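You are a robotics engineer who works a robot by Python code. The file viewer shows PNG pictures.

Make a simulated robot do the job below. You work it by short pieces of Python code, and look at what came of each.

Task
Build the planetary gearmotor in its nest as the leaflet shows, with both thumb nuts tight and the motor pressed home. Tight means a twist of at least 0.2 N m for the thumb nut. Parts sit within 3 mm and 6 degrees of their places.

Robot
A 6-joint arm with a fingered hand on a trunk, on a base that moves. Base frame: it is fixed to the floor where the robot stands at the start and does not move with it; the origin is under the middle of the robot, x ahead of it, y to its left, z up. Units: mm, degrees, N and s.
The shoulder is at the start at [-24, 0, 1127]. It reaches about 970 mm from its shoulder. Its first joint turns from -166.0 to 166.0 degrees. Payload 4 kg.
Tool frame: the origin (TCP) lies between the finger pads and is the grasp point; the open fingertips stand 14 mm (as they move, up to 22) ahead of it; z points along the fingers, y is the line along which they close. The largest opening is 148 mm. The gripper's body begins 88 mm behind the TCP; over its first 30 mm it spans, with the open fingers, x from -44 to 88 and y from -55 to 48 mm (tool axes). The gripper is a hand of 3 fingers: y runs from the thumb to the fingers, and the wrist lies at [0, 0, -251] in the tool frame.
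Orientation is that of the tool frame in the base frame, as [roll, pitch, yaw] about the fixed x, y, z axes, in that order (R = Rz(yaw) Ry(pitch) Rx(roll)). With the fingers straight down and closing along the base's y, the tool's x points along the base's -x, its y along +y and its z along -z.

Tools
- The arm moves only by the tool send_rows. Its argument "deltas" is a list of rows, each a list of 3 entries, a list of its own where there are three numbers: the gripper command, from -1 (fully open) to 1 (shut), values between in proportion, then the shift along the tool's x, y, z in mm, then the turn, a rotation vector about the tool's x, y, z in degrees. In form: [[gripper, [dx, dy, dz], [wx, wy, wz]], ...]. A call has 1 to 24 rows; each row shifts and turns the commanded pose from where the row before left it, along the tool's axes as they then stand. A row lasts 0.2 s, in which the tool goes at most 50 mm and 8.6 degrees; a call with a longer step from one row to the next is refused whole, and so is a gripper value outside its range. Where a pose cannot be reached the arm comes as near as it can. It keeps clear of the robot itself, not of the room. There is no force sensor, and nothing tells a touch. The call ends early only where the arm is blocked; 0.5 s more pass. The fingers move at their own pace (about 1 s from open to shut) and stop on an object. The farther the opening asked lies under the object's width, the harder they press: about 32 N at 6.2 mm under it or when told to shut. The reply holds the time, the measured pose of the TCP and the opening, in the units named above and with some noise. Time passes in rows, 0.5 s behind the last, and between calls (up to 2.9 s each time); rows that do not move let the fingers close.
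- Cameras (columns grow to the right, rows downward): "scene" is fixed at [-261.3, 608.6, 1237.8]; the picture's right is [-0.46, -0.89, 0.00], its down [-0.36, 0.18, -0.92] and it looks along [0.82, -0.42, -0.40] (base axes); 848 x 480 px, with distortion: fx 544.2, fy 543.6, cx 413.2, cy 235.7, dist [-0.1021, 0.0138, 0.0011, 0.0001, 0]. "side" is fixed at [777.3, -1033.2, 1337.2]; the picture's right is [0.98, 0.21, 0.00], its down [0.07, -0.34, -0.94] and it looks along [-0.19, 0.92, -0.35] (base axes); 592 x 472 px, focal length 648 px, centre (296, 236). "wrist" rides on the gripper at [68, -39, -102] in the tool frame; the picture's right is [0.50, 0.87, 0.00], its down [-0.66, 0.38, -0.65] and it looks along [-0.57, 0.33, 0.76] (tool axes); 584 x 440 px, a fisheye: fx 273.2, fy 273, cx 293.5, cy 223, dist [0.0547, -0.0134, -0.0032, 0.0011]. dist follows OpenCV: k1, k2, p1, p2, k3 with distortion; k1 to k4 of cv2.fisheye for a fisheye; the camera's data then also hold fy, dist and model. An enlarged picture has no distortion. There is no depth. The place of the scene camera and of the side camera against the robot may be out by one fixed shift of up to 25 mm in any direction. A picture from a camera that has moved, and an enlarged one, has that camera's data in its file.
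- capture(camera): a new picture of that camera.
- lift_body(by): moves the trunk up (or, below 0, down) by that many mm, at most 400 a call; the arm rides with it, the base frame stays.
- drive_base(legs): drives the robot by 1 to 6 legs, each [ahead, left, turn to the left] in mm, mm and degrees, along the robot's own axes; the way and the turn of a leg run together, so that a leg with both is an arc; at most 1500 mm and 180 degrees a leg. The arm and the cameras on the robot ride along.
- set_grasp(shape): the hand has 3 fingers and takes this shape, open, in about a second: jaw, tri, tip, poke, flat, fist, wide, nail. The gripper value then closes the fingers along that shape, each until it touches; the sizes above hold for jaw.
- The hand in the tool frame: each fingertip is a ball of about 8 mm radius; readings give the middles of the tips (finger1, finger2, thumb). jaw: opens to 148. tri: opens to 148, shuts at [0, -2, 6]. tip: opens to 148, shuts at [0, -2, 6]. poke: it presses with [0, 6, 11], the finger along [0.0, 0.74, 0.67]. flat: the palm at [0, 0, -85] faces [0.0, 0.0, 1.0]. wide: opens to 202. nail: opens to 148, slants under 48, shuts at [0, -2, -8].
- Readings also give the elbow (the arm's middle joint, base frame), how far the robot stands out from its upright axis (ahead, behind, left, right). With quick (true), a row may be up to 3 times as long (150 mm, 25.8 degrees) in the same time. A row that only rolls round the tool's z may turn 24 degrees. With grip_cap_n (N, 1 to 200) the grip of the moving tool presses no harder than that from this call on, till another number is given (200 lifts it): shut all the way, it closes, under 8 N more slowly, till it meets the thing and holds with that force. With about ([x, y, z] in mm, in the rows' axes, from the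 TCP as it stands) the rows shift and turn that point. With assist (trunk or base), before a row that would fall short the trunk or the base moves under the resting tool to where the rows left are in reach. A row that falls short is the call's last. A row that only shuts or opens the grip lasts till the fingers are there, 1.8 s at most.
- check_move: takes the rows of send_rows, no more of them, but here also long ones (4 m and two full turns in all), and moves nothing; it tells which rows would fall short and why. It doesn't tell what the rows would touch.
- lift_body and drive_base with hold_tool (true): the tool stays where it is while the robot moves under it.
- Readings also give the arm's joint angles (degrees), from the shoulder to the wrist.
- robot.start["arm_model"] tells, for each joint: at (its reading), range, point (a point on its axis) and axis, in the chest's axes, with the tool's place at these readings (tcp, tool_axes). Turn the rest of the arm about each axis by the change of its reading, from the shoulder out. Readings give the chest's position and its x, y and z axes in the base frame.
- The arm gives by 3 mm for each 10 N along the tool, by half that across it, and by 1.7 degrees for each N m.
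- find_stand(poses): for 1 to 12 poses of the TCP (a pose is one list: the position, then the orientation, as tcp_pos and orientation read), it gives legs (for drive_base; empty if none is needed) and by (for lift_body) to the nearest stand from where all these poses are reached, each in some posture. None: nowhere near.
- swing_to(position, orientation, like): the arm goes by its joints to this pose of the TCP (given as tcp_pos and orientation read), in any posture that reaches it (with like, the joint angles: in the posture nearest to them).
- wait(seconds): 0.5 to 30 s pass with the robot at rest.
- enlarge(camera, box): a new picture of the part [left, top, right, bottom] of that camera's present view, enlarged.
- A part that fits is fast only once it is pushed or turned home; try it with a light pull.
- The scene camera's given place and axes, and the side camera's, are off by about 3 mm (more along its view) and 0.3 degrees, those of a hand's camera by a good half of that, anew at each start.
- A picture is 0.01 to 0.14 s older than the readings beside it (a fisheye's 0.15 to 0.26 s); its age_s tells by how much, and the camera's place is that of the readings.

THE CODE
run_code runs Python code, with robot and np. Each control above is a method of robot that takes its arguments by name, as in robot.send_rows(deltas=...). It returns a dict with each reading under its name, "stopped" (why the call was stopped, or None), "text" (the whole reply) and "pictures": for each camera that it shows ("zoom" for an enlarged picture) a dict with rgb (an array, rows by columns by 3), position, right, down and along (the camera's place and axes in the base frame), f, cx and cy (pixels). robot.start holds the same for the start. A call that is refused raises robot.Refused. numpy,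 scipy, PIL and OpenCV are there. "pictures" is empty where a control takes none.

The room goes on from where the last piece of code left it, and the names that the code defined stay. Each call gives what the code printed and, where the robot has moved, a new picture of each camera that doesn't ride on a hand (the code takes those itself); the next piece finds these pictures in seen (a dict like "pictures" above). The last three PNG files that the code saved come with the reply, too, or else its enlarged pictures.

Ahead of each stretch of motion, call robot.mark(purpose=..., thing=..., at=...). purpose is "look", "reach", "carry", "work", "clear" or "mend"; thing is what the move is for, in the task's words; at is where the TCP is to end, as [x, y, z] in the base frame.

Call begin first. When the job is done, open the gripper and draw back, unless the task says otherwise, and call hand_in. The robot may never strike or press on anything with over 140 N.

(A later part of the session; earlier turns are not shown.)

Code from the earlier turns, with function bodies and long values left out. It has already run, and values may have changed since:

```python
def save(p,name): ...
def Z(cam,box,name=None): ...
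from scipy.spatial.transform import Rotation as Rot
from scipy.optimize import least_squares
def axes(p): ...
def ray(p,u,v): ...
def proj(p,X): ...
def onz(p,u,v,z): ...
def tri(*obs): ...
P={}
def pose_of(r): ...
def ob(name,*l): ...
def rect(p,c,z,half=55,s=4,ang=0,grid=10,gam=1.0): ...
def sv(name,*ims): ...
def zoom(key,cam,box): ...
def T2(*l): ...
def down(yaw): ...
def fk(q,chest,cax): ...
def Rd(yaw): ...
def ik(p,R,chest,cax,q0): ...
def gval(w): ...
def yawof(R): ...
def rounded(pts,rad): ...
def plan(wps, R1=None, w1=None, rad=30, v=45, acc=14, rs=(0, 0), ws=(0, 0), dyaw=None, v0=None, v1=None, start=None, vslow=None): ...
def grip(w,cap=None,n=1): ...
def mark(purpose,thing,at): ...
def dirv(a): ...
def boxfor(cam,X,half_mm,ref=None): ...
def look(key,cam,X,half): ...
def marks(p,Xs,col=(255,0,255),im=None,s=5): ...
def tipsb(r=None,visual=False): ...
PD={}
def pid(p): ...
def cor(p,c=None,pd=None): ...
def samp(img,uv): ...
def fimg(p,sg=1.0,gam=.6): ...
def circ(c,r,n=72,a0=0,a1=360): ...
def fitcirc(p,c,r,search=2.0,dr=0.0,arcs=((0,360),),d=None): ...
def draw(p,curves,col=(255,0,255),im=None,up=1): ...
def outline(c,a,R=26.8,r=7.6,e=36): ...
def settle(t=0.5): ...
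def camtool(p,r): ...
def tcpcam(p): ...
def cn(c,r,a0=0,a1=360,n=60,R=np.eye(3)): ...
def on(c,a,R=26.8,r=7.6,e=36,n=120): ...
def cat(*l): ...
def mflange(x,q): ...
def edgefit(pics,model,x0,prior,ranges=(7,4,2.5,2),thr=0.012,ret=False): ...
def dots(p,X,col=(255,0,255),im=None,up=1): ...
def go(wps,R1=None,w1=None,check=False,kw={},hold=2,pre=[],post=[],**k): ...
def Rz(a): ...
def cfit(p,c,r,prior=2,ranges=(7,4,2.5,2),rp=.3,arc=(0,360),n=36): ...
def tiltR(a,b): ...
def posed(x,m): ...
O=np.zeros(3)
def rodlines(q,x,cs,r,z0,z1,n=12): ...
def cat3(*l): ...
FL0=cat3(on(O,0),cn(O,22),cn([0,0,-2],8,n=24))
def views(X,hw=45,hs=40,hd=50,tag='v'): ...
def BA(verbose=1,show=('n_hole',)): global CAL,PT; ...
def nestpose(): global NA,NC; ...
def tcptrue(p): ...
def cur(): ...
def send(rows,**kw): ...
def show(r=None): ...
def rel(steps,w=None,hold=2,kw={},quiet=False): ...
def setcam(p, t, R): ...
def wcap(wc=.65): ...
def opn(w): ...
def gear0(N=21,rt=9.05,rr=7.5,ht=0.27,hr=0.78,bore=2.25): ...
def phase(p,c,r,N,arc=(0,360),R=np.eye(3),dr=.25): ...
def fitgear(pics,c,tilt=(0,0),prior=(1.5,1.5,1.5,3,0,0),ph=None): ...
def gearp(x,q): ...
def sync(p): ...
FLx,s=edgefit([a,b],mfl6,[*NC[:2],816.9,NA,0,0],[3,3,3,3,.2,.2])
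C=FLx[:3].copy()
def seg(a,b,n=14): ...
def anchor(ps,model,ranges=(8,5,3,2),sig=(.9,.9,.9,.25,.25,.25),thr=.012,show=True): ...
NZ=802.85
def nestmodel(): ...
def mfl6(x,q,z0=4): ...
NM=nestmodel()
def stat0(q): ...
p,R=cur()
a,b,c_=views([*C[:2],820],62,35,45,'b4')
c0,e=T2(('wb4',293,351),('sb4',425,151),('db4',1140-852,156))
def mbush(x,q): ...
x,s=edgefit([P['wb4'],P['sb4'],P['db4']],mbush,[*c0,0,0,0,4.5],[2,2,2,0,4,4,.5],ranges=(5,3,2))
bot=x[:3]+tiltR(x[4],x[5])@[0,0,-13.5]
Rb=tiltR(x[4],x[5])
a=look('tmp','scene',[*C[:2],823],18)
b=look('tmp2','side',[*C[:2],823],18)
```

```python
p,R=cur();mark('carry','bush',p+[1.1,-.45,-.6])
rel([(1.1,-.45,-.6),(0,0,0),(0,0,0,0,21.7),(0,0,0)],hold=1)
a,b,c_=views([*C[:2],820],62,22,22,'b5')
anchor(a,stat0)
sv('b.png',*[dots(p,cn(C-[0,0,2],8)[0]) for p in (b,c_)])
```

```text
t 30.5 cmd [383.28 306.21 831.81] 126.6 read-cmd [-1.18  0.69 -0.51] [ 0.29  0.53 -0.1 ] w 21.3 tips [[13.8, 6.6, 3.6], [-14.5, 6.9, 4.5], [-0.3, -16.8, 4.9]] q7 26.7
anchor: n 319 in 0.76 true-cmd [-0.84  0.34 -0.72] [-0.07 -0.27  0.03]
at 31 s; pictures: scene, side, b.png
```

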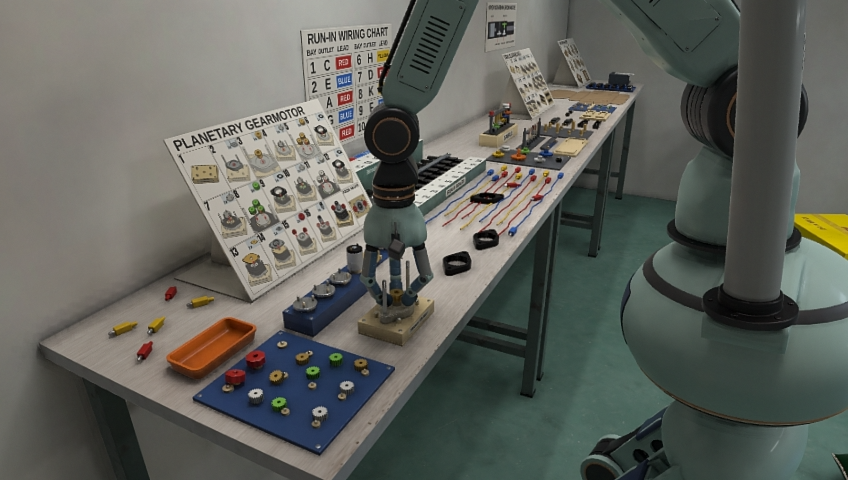

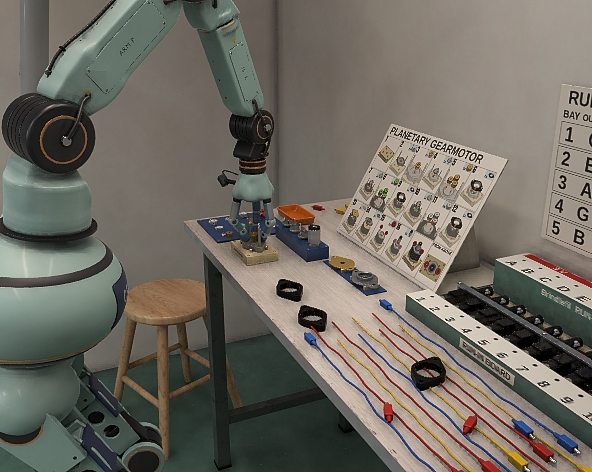

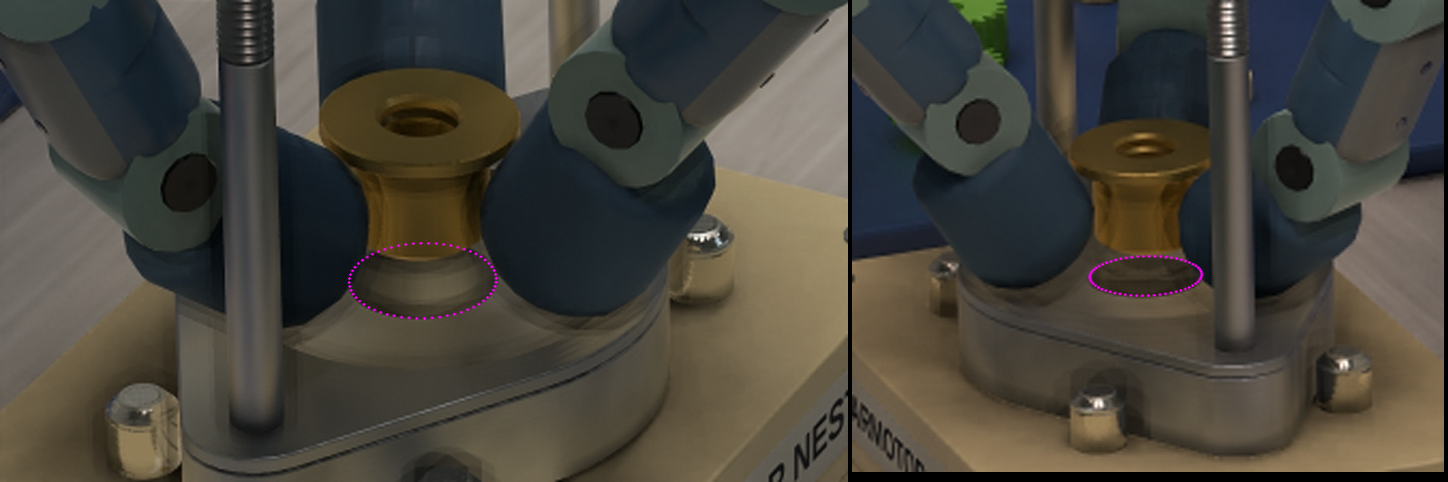

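```python
rel([(0,0,.6,0,25),(0,0,0)],hold=1)
a,b,c_=views([*C[:2],820],62,22,22,'b5')
anchor(a,stat0)
sv('b.png',*[dots(p,cn(C-[0,0,2],8)[0]) for p in (b,c_)])
```

```text
t 31.7 cmd [383.28 306.21 832.41] 126.6 read-cmd [-0.58  0.79 -0.31] [ 0.24  0.61 -0.1 ] w 24.7 tips [[15.8, 10.2, 5.5], [-15.8, 8.4, 4.5], [0.3, -19.5, 4.7]] q7 26.5
anchor: n 300 in 0.73 true-cmd [ 0.02 -0.14 -0.4 ] [-0.03 -0.16  0.03]
at 32 s; pictures: scene, side, b.png
```

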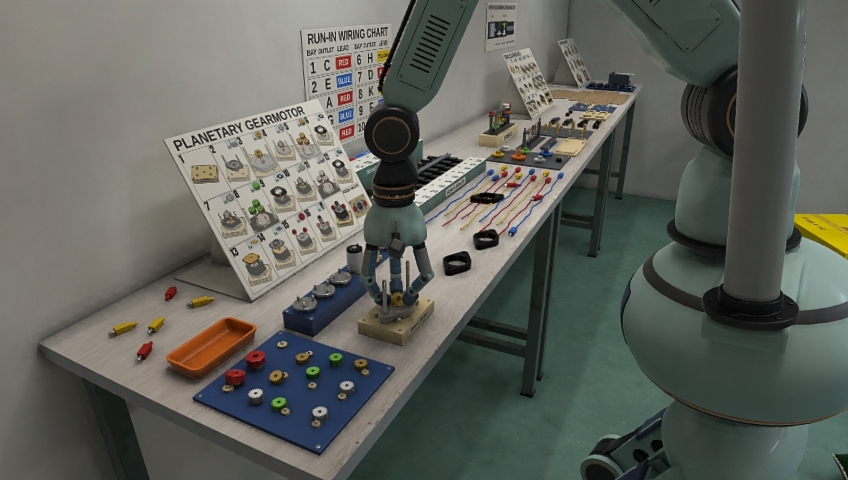

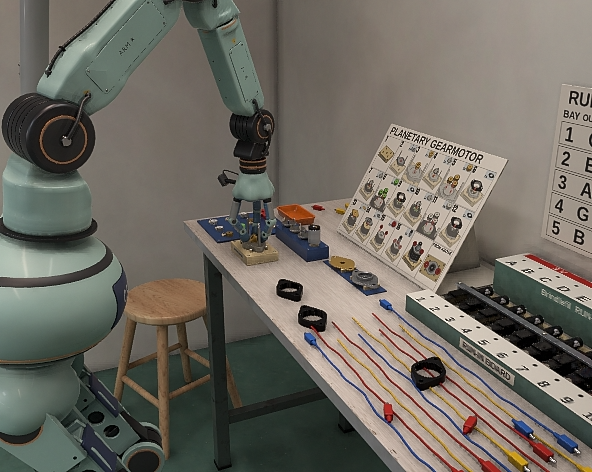

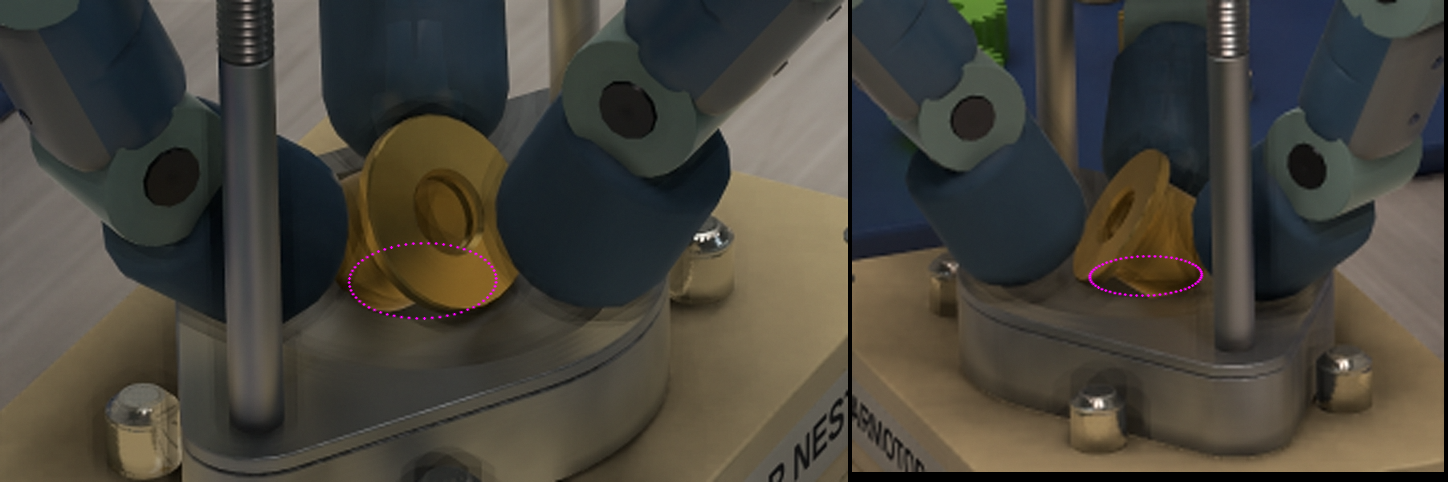

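```python
a,b,c_=views([*C[:2],822],22,18,18,'b6')
sv('a.png',a['rgb'],b['rgb']);sv('b.png',c_['rgb'])
c0,e=T2(('sb5',449,209),('db5',1122-852,213));print(c0,e)
best=None
for az in (185,200,215,230):
  for ti in (50,60,70):
    x,s=edgefit([a,b,c_],mbush,[*c0,0,*(ti*dirv(az+90)[:2]),4.4],[2,2,2,0,12,12,.3],ranges=(14,8,4,3))
    if best is None or s[0]>best[1][0]: best=(x,s)
x,s=best;print(x,s);Rb=tiltR(x[4],x[5]);n=Rb[:,2];print('axis',n,np.degrees(np.arctan2(n[1],n[0])),np.degrees(np.arccos(n[2])),'rel',x[:3]-C,x[:3]-13.5*n-C)
cvs=np.r_[mbush(x,0)[0],cn(x[:3]-13.5*n,7.6,R=Rb)[0],cn(C-[0,0,2],8)[0]]
sv('c.png',dots(a,cvs),dots(b,cvs),dots(c_,cvs))
```

```text
[378.48 304.79 824.71] [0.15 0.15]
[377.88 305.22 824.56   0.    23.01 -49.95   3.59] (0.47, 0.73)
axis [-0.74 -0.34  0.57] -155.2678935641095 54.99836765253159 rel [-3.38 -1.5   7.75] [6.67 3.12 0.  ]
at 32 s; pictures: a.png, b.png
```

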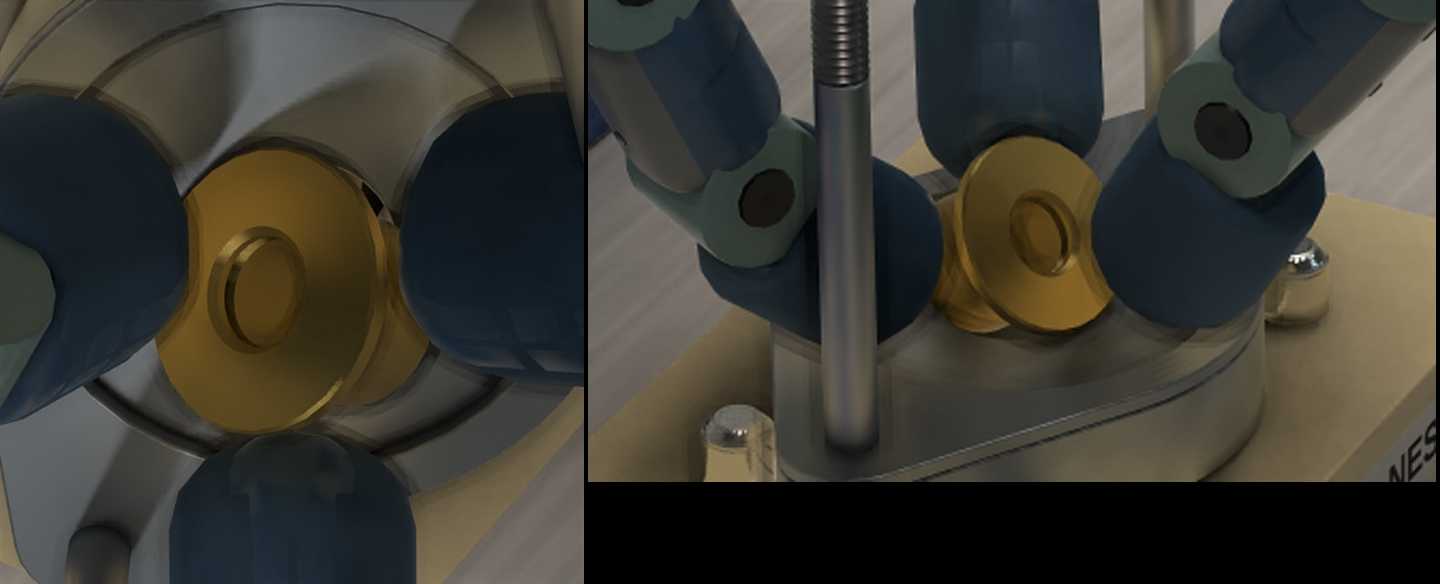

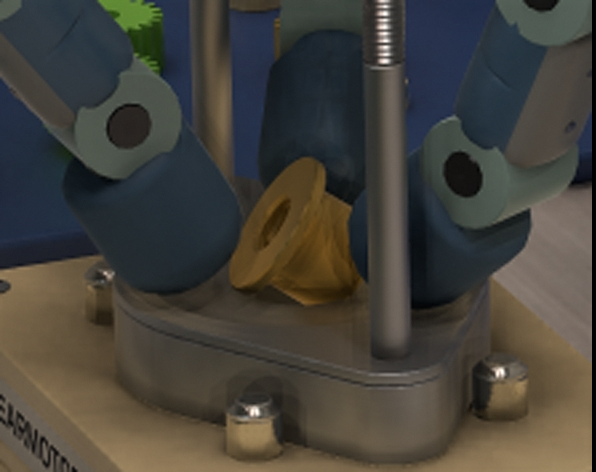

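```python
a,b,c_=P['wb6'],P['sb6'],P['db6']
def mb2(x,q): return posed(x,cat3(cn(O,10.6,n=60),cn(O,4.6,n=24)))
x,s=edgefit([a,b,c_],mb2,x[:6],[2,2,2,0,12,12],ranges=(10,6,4,3));print(x,s);Rb=tiltR(x[4],x[5]);n=Rb[:,2];print('axis',n,np.degrees(np.arctan2(n[1],n[0])),np.degrees(np.arccos(n[2])),'rel',x[:3]-C)
cvs=np.r_[mb2(x,0)[0],cn(x[:3]-1.6*n,11,R=Rb)[0],cn(x[:3]-13.5*n,7.6,R=Rb)[0]];hl=cn(C-[0,0,2],8)[0]
sv('a.png',dots(a,hl,(0,255,0),dots(a,cvs)),dots(c_,hl,(0,255,0),dots(c_,cvs)));sv('b.png',dots(b,hl,(0,255,0),dots(b,cvs)))
a=zoom('tmp','scene',[205,128,255,158]);sv('c.png',Z('scene',[250,135,275,165])['rgb'])
```

```text
[377.7  305.21 824.86   0.    19.75 -48.78] (0.33, 0.97)
axis [-0.74 -0.3   0.61] -157.955991145068 52.623830682089746 rel [-3.55 -1.51  8.04]
at 32 s; pictures: a.png, b.png, c.png
```

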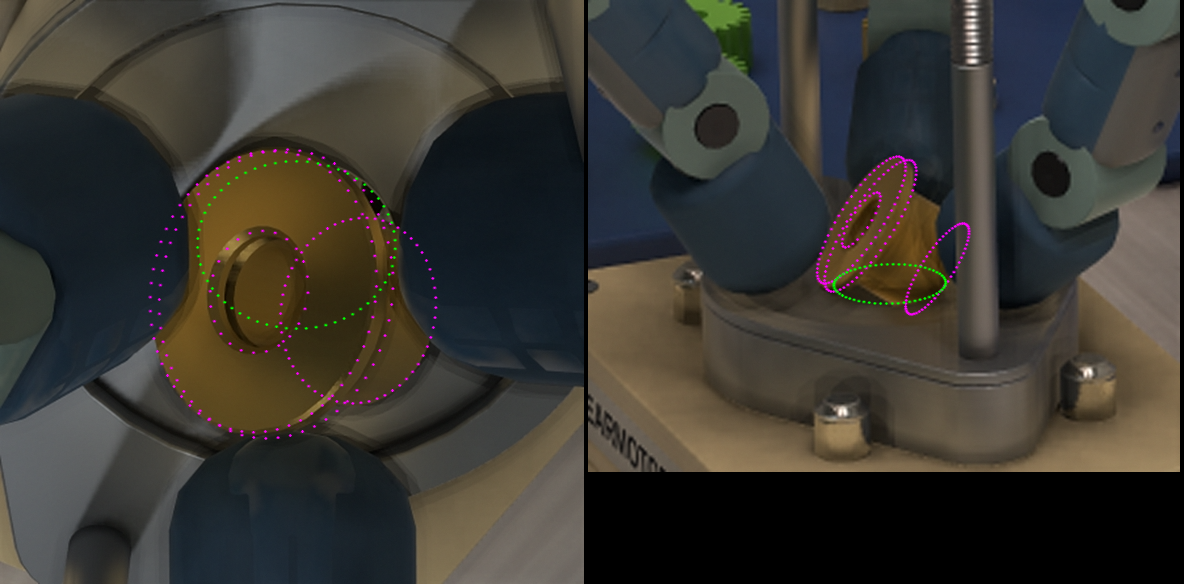

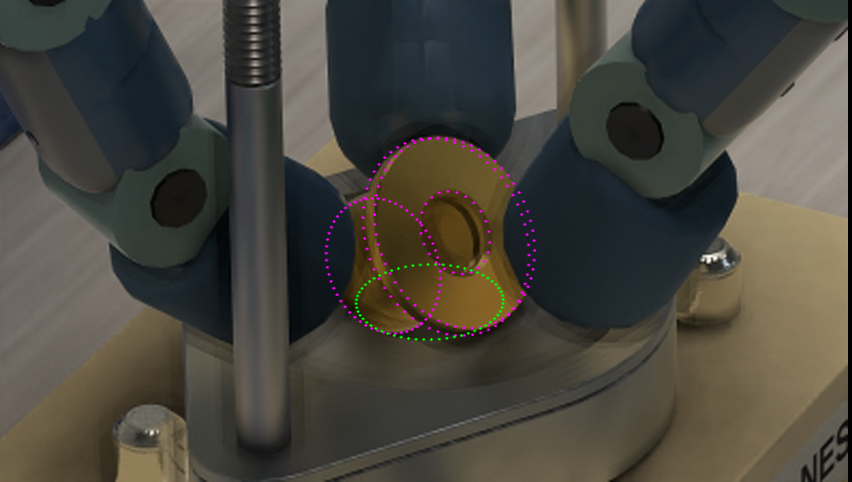

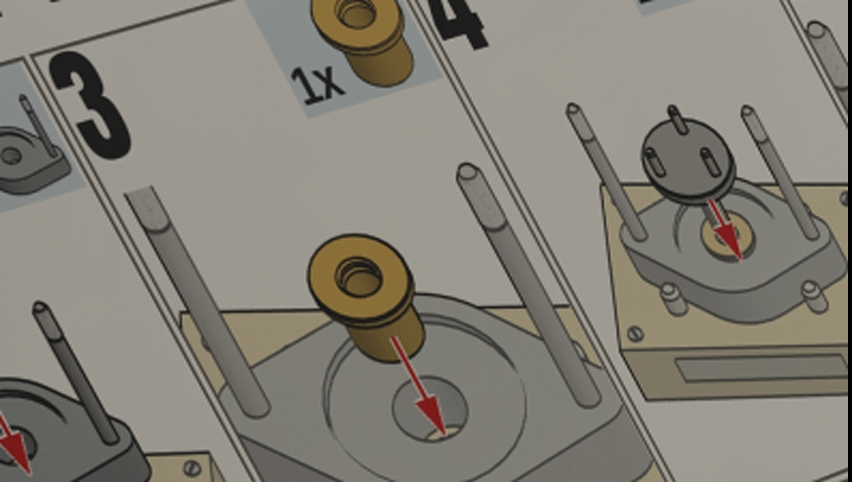

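```python
p,R=cur();mark('mend','bush',p+12*dirv(25)+[0,0,8])
d=12*dirv(25)
rel([(0,0,1.0,0,40),(d[0]*.3,d[1]*.3,3,0,56),(d[0]*.45,d[1]*.45,3),(d[0]*.25,d[1]*.25,1)],hold=2)
wcap();a=look('wb7','wrist',[*C[:2],822],62);anchor(a,stat0)
a,b,c_=views([*C[:2],822],22,22,22,'b7z')
t=tipsb()
sv('a.png',dots(a,hl,(0,255,0)),marks(c_,t,im=dots(c_,hl,(0,255,0))));sv('b.png',marks(b,t,im=dots(b,hl,(0,255,0))))
```

```text
t 33.7 cmd [394.15 311.28 840.41] 126.6 read-cmd [-1.55 -0.38 -0.91] [ 0.24  0.61 -0.1 ] w 56.4 tips [[31.4, 17.2, 5.0], [-31.0, 18.1, 6.4], [0.4, -35.8, 5.7]] q7 25.0
anchor: n 361 in 0.86 true-cmd [-0.44  0.19 -0.25] [-0.07  0.17 -0.05]
at 34 s; pictures: scene, side, a.png, b.png
```

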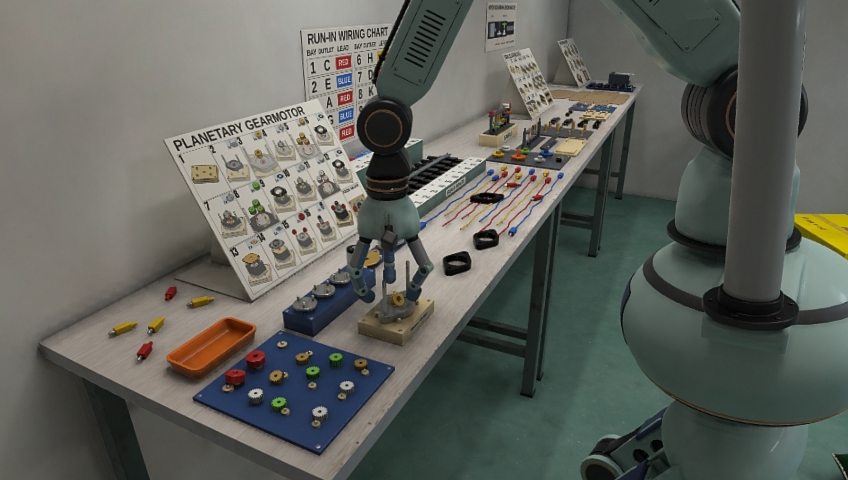

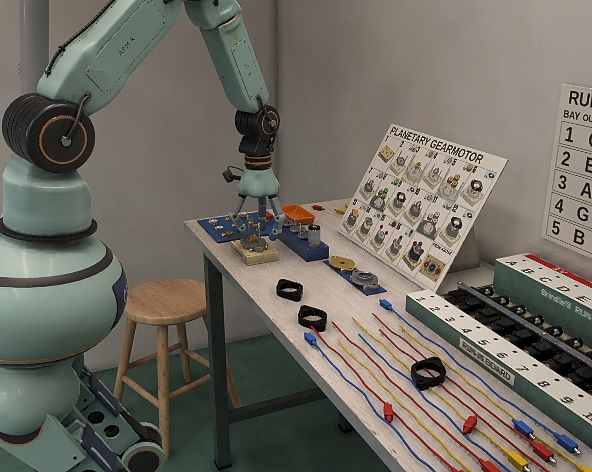

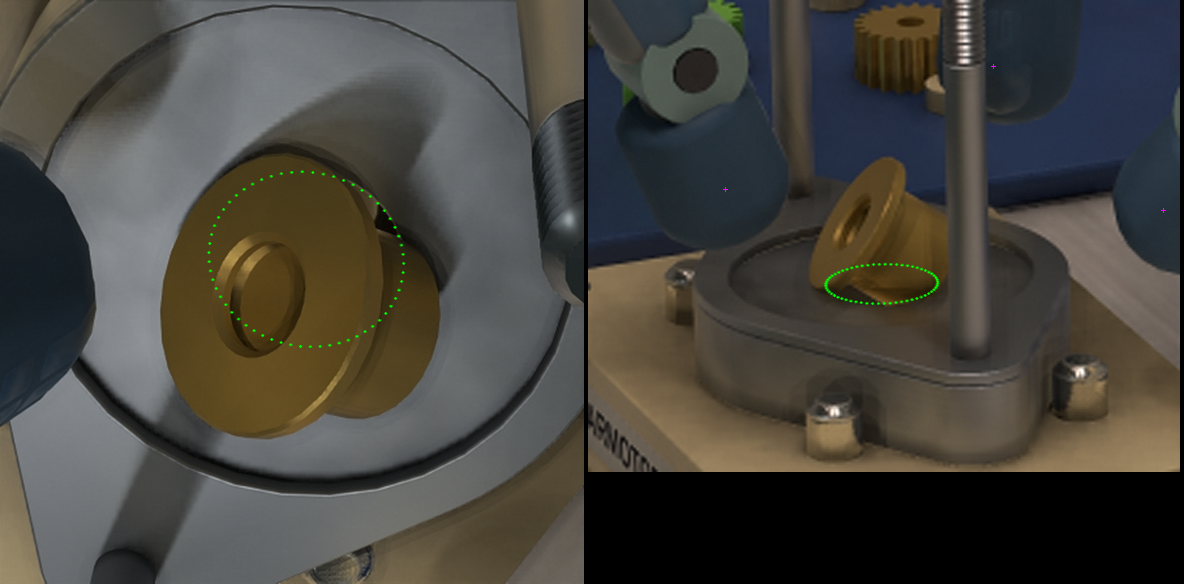

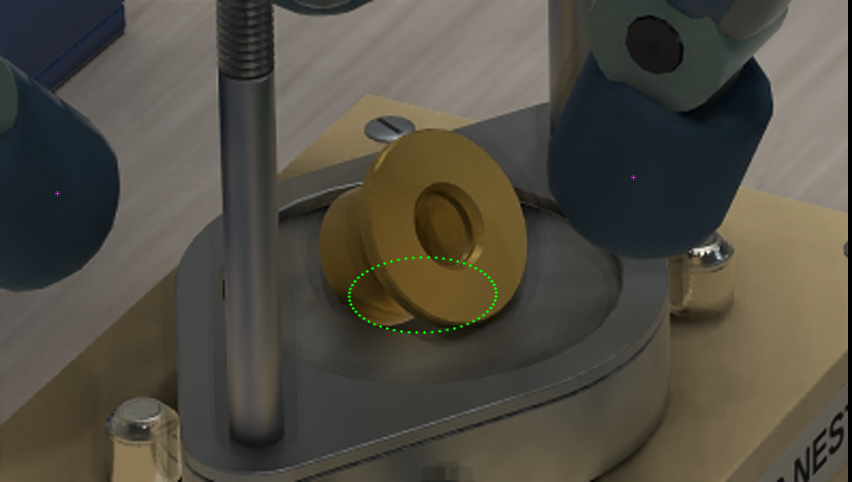

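```python
sync(P['wb7']);p,R=cur()
th=p+R@np.array([0,-36,5.7]);T_=np.array([377.7,305.2,0])
def thumb_at(s,z): return np.r_[(T_+(s+3.8)*dirv(23))[:2],814.8+z]
pts_=[th,(th+thumb_at(-15,19.2))/2,thumb_at(-15,19.2),thumb_at(-10.5,19.0),thumb_at(-7.5,19.2),thumb_at(-5,20.0),thumb_at(-2.5,20.7),thumb_at(0,21.3),thumb_at(2.5,21.7)]
mark('mend','bush',p+pts_[-1]-th)
rel([tuple(b-a) for a,b in zip(pts_[:-1],pts_[1:])],hold=2)
wcap();a=look('wb8','wrist',[*C[:2],822],62);anchor(a,stat0)
a,b,c_=views([*C[:2],822],22,22,22,'b8z')
t=tipsb()
sv('a.png',dots(a,hl,(0,255,0)),marks(c_,t,im=dots(c_,hl,(0,255,0))));sv('b.png',marks(b,t,im=dots(b,hl,(0,255,0))))
```

```text
t 36.1 cmd [412.41 329.14 842.12] 126.6 read-cmd [ 0.69 -0.04 -0.32] [ 0.31  0.44 -0.05] w 56.6 tips [[31.4, 17.2, 5.0], [-31.0, 18.1, 6.4], [0.4, -35.8, 5.7]] q7 23.1
anchor: n 355 in 0.74 true-cmd [ 1.45 -0.65 -0.31] [ 0.13 -0.04  0.12]
at 36 s; pictures: scene, side, a.png, b.png
```

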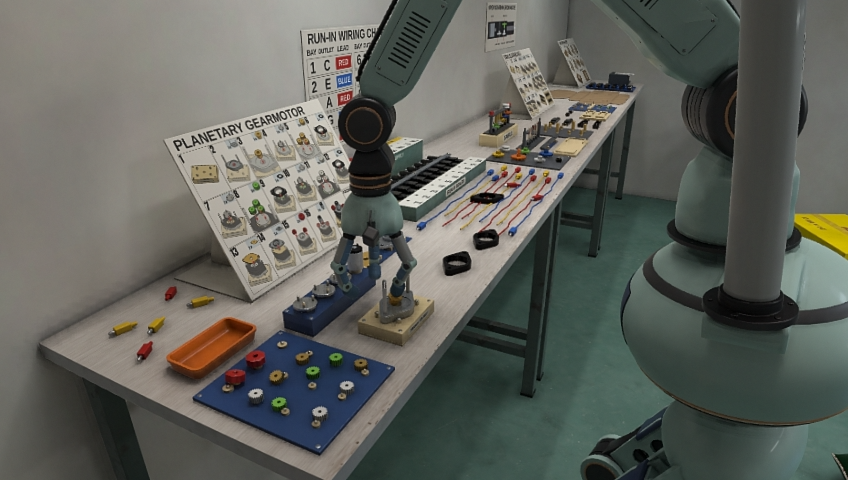

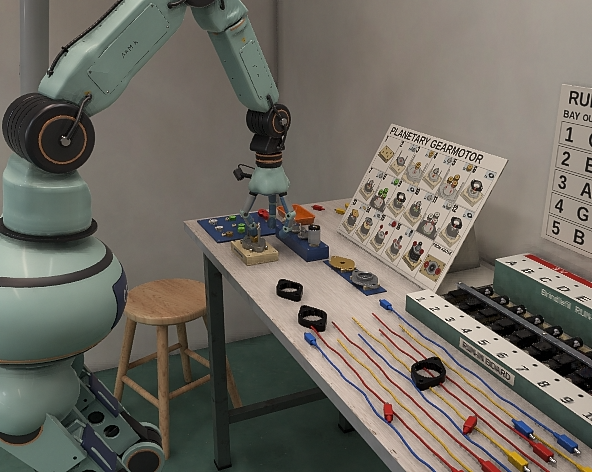

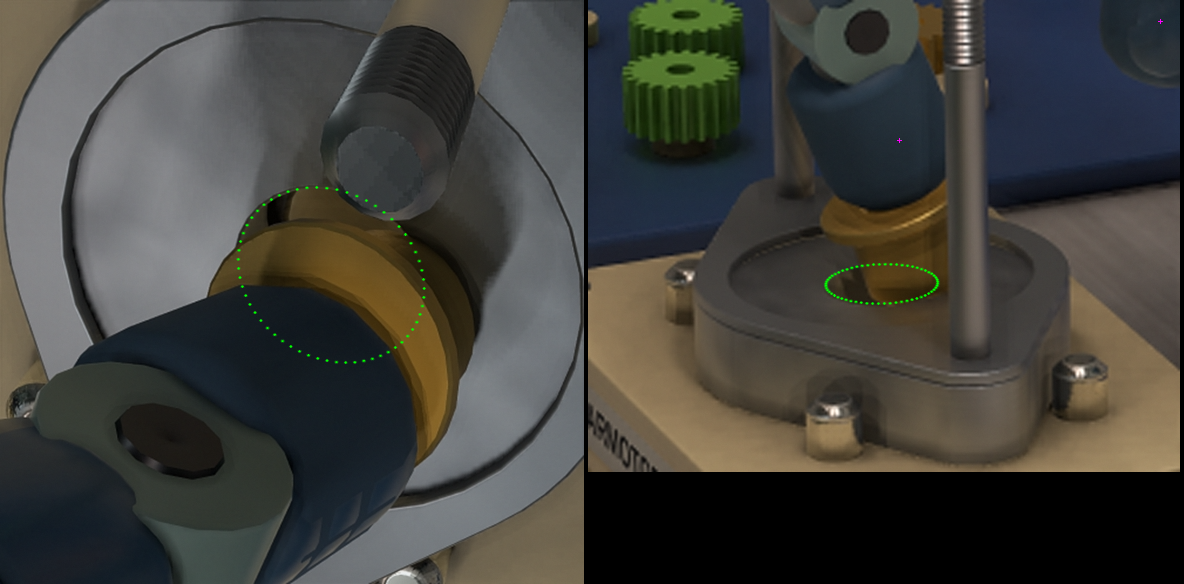

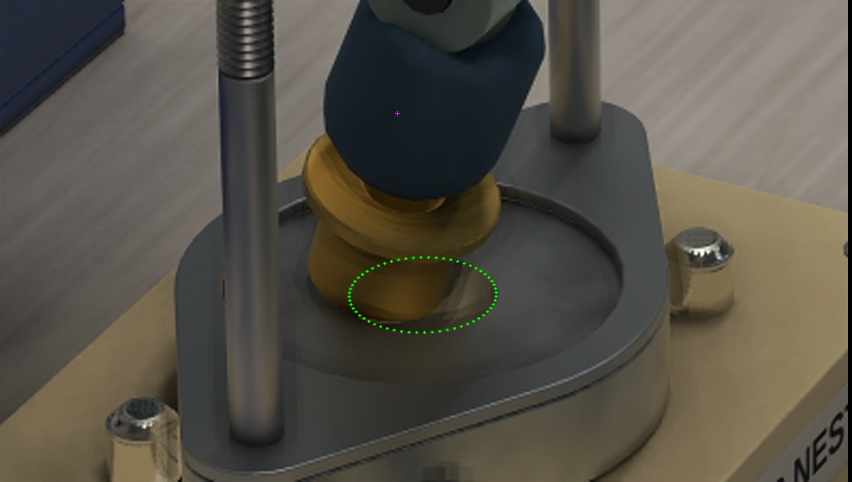

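```python
d=dirv(23)
rel([(2.2*d[0],2.2*d[1],.5),(2.0*d[0],2.0*d[1],.6),(.6*d[0],.6*d[1],1.2),(0,0,3)],hold=2)
wcap();a=look('wb8','wrist',[*C[:2],822],62);anchor(a,stat0)
a,b,c_=views([*C[:2],822],22,22,22,'b8z')
t=tipsb()
sv('a.png',dots(a,hl,(0,255,0)),marks(c_,t,im=dots(c_,hl,(0,255,0))));sv('b.png',marks(b,t,im=dots(b,hl,(0,255,0))))
```

```text
t 37.3 cmd [416.82 331.02 847.42] 126.6 read-cmd [ 0.48  0.18 -0.62] [ 0.37  0.36 -0.05] w 56.6 tips [[31.4, 17.2, 5.0], [-31.0, 18.1, 6.4], [0.4, -35.8, 5.7]] q7 22.6
anchor: n 372 in 0.67 true-cmd [ 0.98 -0.44 -0.93] [0.38 0.1  0.13]
at 37 s; pictures: scene, side, a.png, b.png
```

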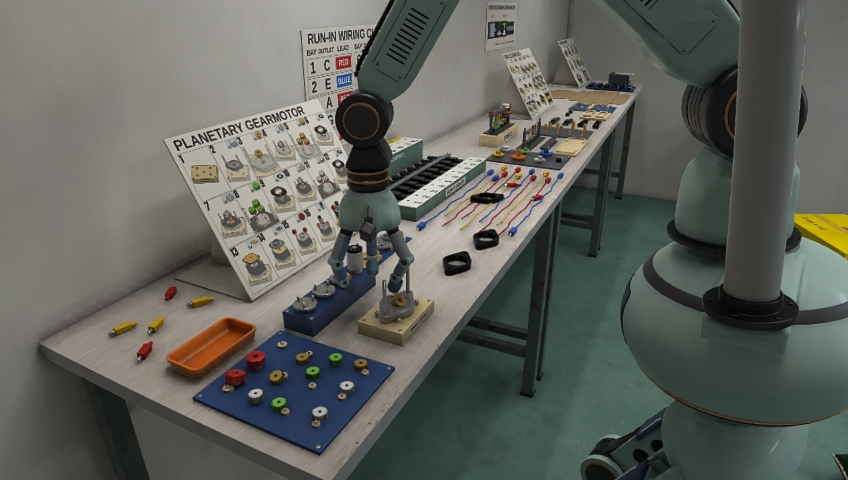

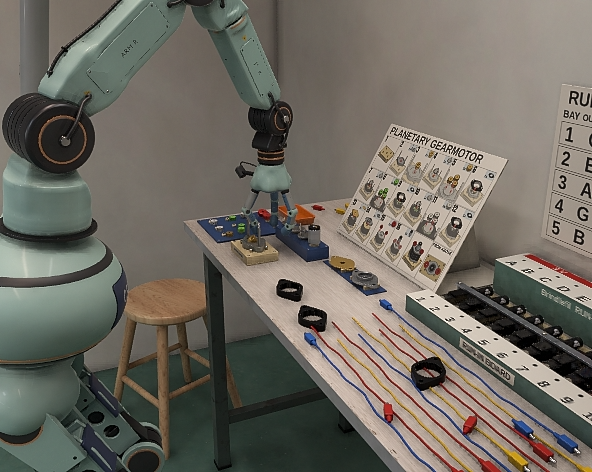

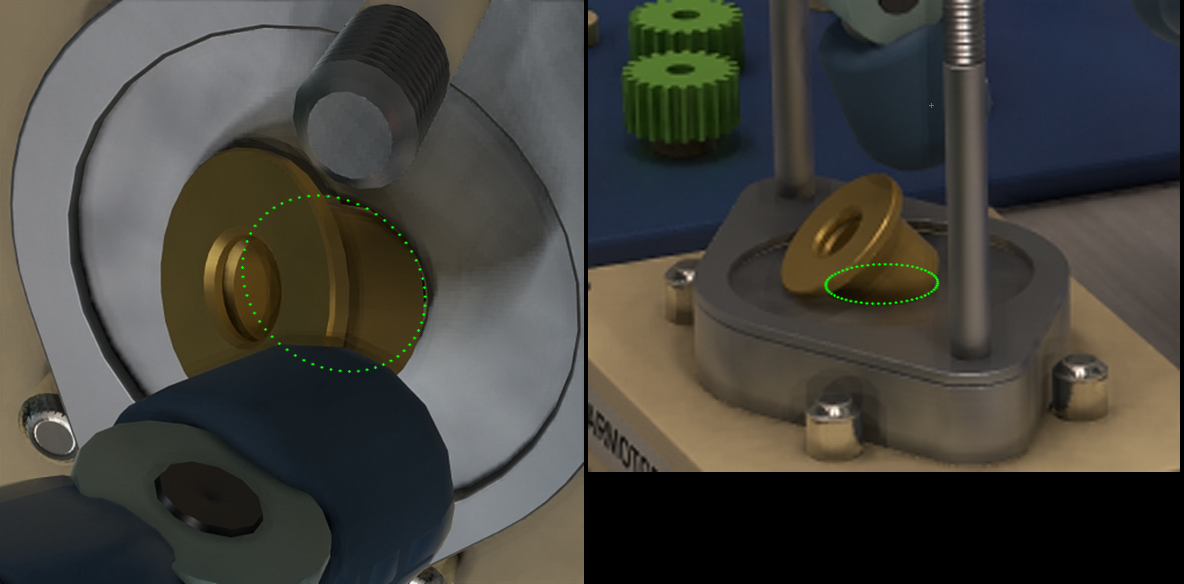

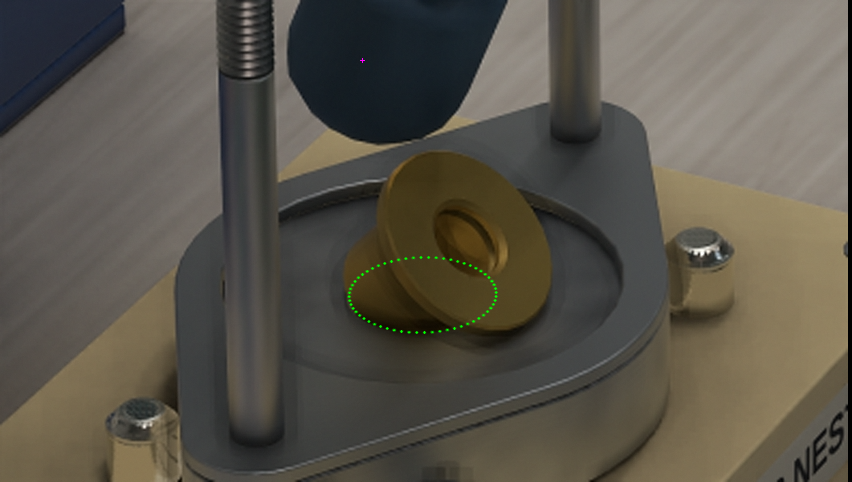

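```python
c0,e=T2(('wb8z',241,286),('sb8z',466,241),('db8z',838-588,231));print(c0,e)
def mb2(x,q): return posed(x,cat3(cn(O,10.8,n=60),cn(O,4.6,n=24)))
best=None
for az in (200,210,220):
  for ti in (38,46):
    x,s=edgefit([a,b,c_],mb2,[*c0,0,*(ti*dirv(az+90)[:2])],[2,2,2,0,12,12],ranges=(14,8,4,3))
    if best is None or s[0]>best[1][0]: best=(x,s)
x,s=best;print(x,s);Rb=tiltR(x[4],x[5]);n=Rb[:,2];print('axis',n,np.degrees(np.arctan2(n[1],n[0])),np.degrees(np.arccos(n[2])),'rel',x[:3]-C)
cvs=np.r_[mb2(x,0)[0],cn(x[:3]-13.5*n,7.6,R=Rb)[0]]
sv('a.png',dots(a,hl,(0,255,0),dots(a,cvs)),dots(c_,hl,(0,255,0),dots(c_,cvs)));sv('b.png',dots(b,hl,(0,255,0),dots(b,cvs)))
```

```text
[375.9  303.62 823.53] [0.29 0.28 0.02]
[375.87 303.51 823.49   0.    21.7  -36.54] (0.56, 0.58)
axis [-0.58 -0.34  0.74] -149.29934606331292 42.497059719768004 rel [-5.38 -3.21  6.67]
at 37 s; pictures: a.png, b.png
```

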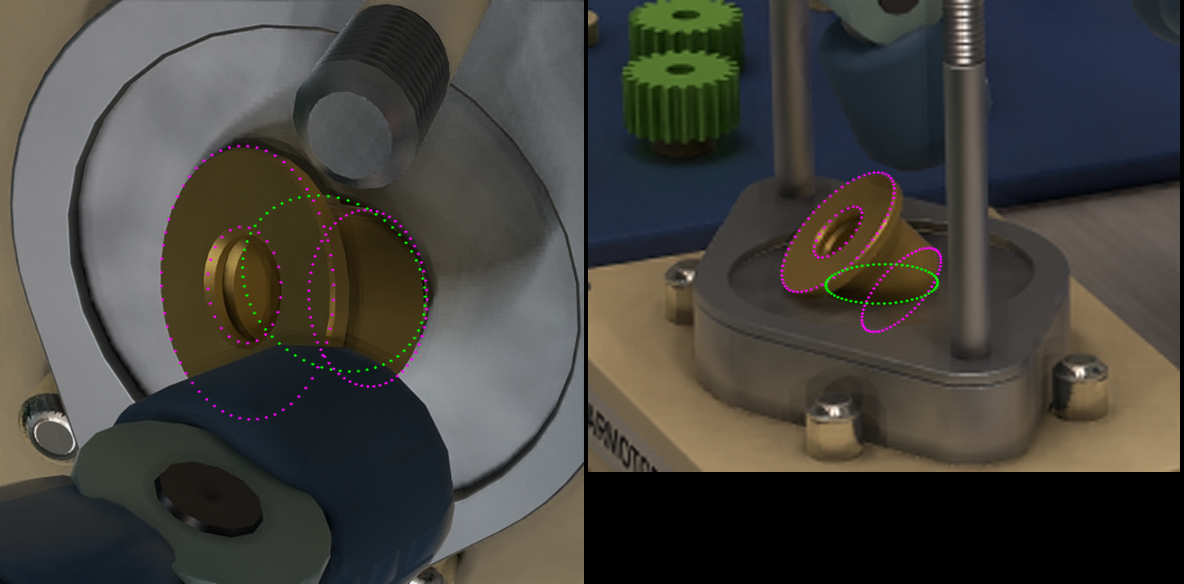

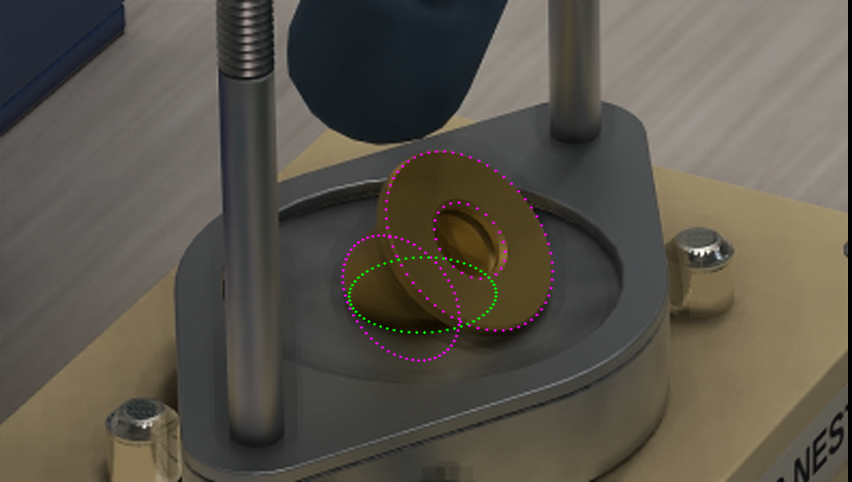

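```python
sync(P['wb8']);p,R=cur()
th=p+R@np.array([0,-36,5.7])
def thumb_at(s,z): return np.r_[(C+s*dirv(30.7))[:2],814.8+z]
pts_=[th]+[thumb_at(*k) for k in [(2,27.3),(-6,27),(-11.5,24),(-11.5,20),(-8.5,18.8),(-6,18.6),(-3.8,18.3),(-2,17.8),(-.6,17.1)]]
mark('mend','bush',p+pts_[-1]-th)
rel([tuple(b-a) for a,b in zip(pts_[:-1],pts_[1:])],hold=2)
wcap();a=look('wb8','wrist',[*C[:2],822],62);anchor(a,stat0)
a,b,c_=views([*C[:2],822],22,22,22,'b8z')
t=tipsb()
sv('a.png',dots(a,hl,(0,255,0)),marks(c_,t,im=dots(c_,hl,(0,255,0))));sv('b.png',marks(b,t,im=dots(b,hl,(0,255,0))))
```

```text
t 39.6 cmd [409.6  327.93 837.61] 126.7 read-cmd [-2.1   0.57  1.39] [-0.08  0.34 -0.18] w 56.4 tips [[31.4, 17.2, 5.0], [-31.0, 18.1, 6.4], [0.4, -35.8, 5.7]] q7 23.9
anchor: n 352 in 0.7 true-cmd [-1.23 -0.02  1.07] [-0.21  0.02 -0.08]
at 40 s; pictures: scene, side, a.png, b.png
```

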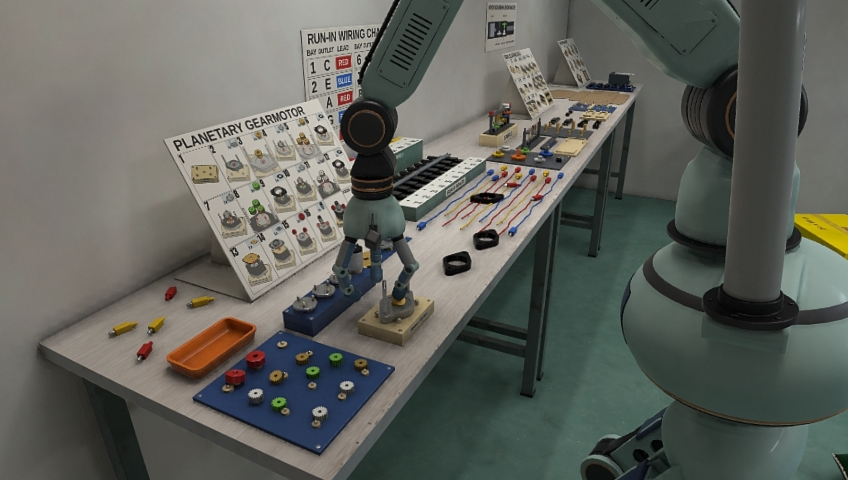

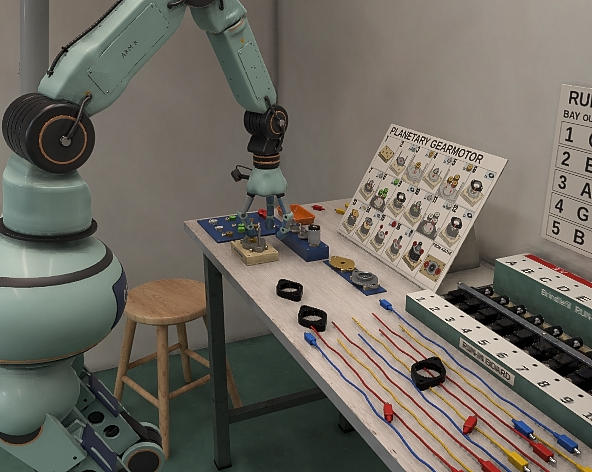

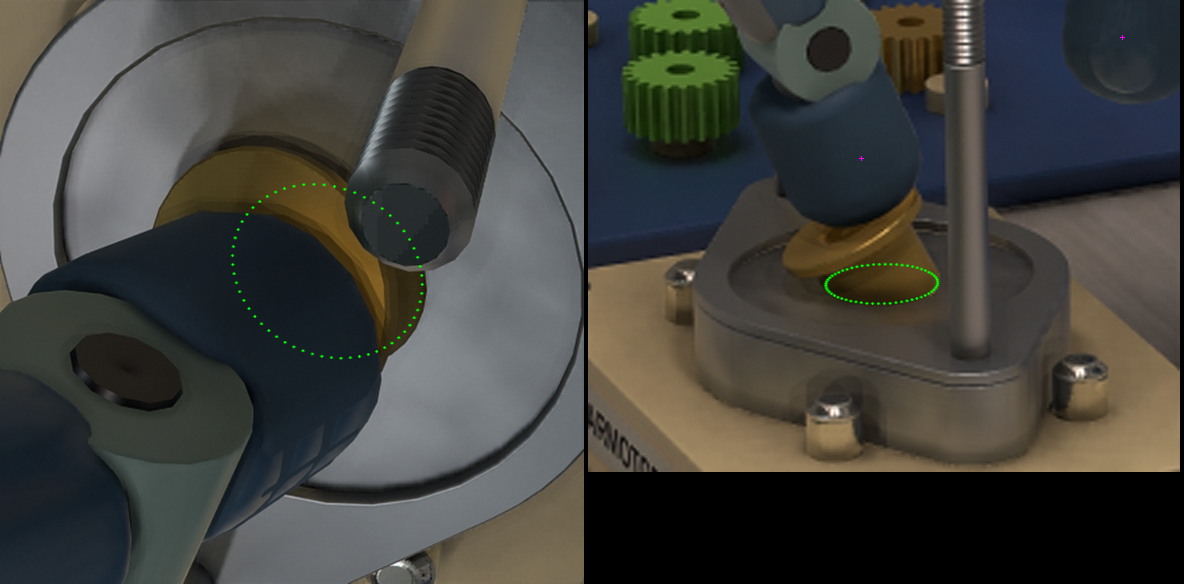

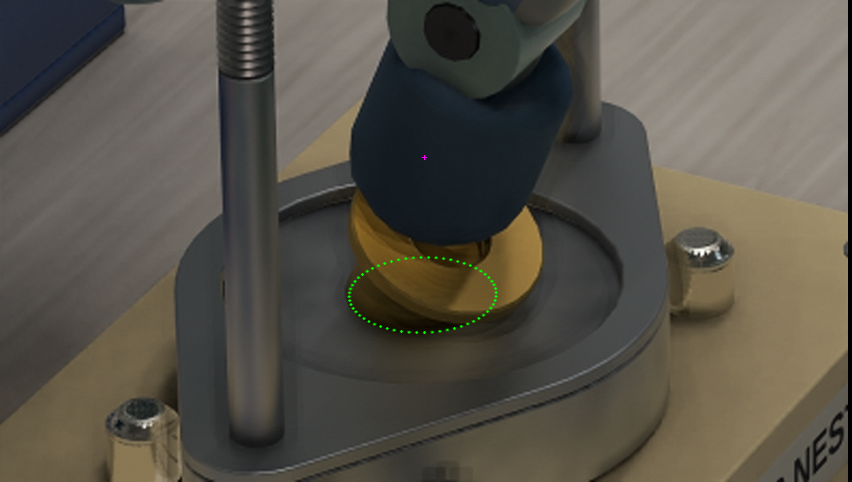

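```python
d=dirv(31)
rel([(1.5*d[0],1.5*d[1],0),(1.5*d[0],1.5*d[1],-.2),(1.2*d[0],1.2*d[1],-.3)],hold=2)
wcap();a=look('wb8','wrist',[*C[:2],822],62);anchor(a,stat0)
a,b,c_=views([*C[:2],822],22,22,22,'b8z')
t=tipsb()
sv('a.png',dots(a,hl,(0,255,0)),marks(c_,t,im=dots(c_,hl,(0,255,0))));sv('b.png',marks(b,t,im=dots(b,hl,(0,255,0))))
```

```text
t 40.8 cmd [413.21 330.09 837.11] 126.7 read-cmd [-1.61  0.81  0.29] [-0.08  0.34 -0.18] w 56.5 tips [[31.4, 17.2, 5.0], [-31.0, 18.1, 6.4], [0.4, -35.8, 5.7]] q7 23.4
anchor: n 356 in 0.71 true-cmd [-0.5   0.12  0.99] [-0.14 -0.06 -0.01]
at 41 s; pictures: scene, side, a.png, b.png
```

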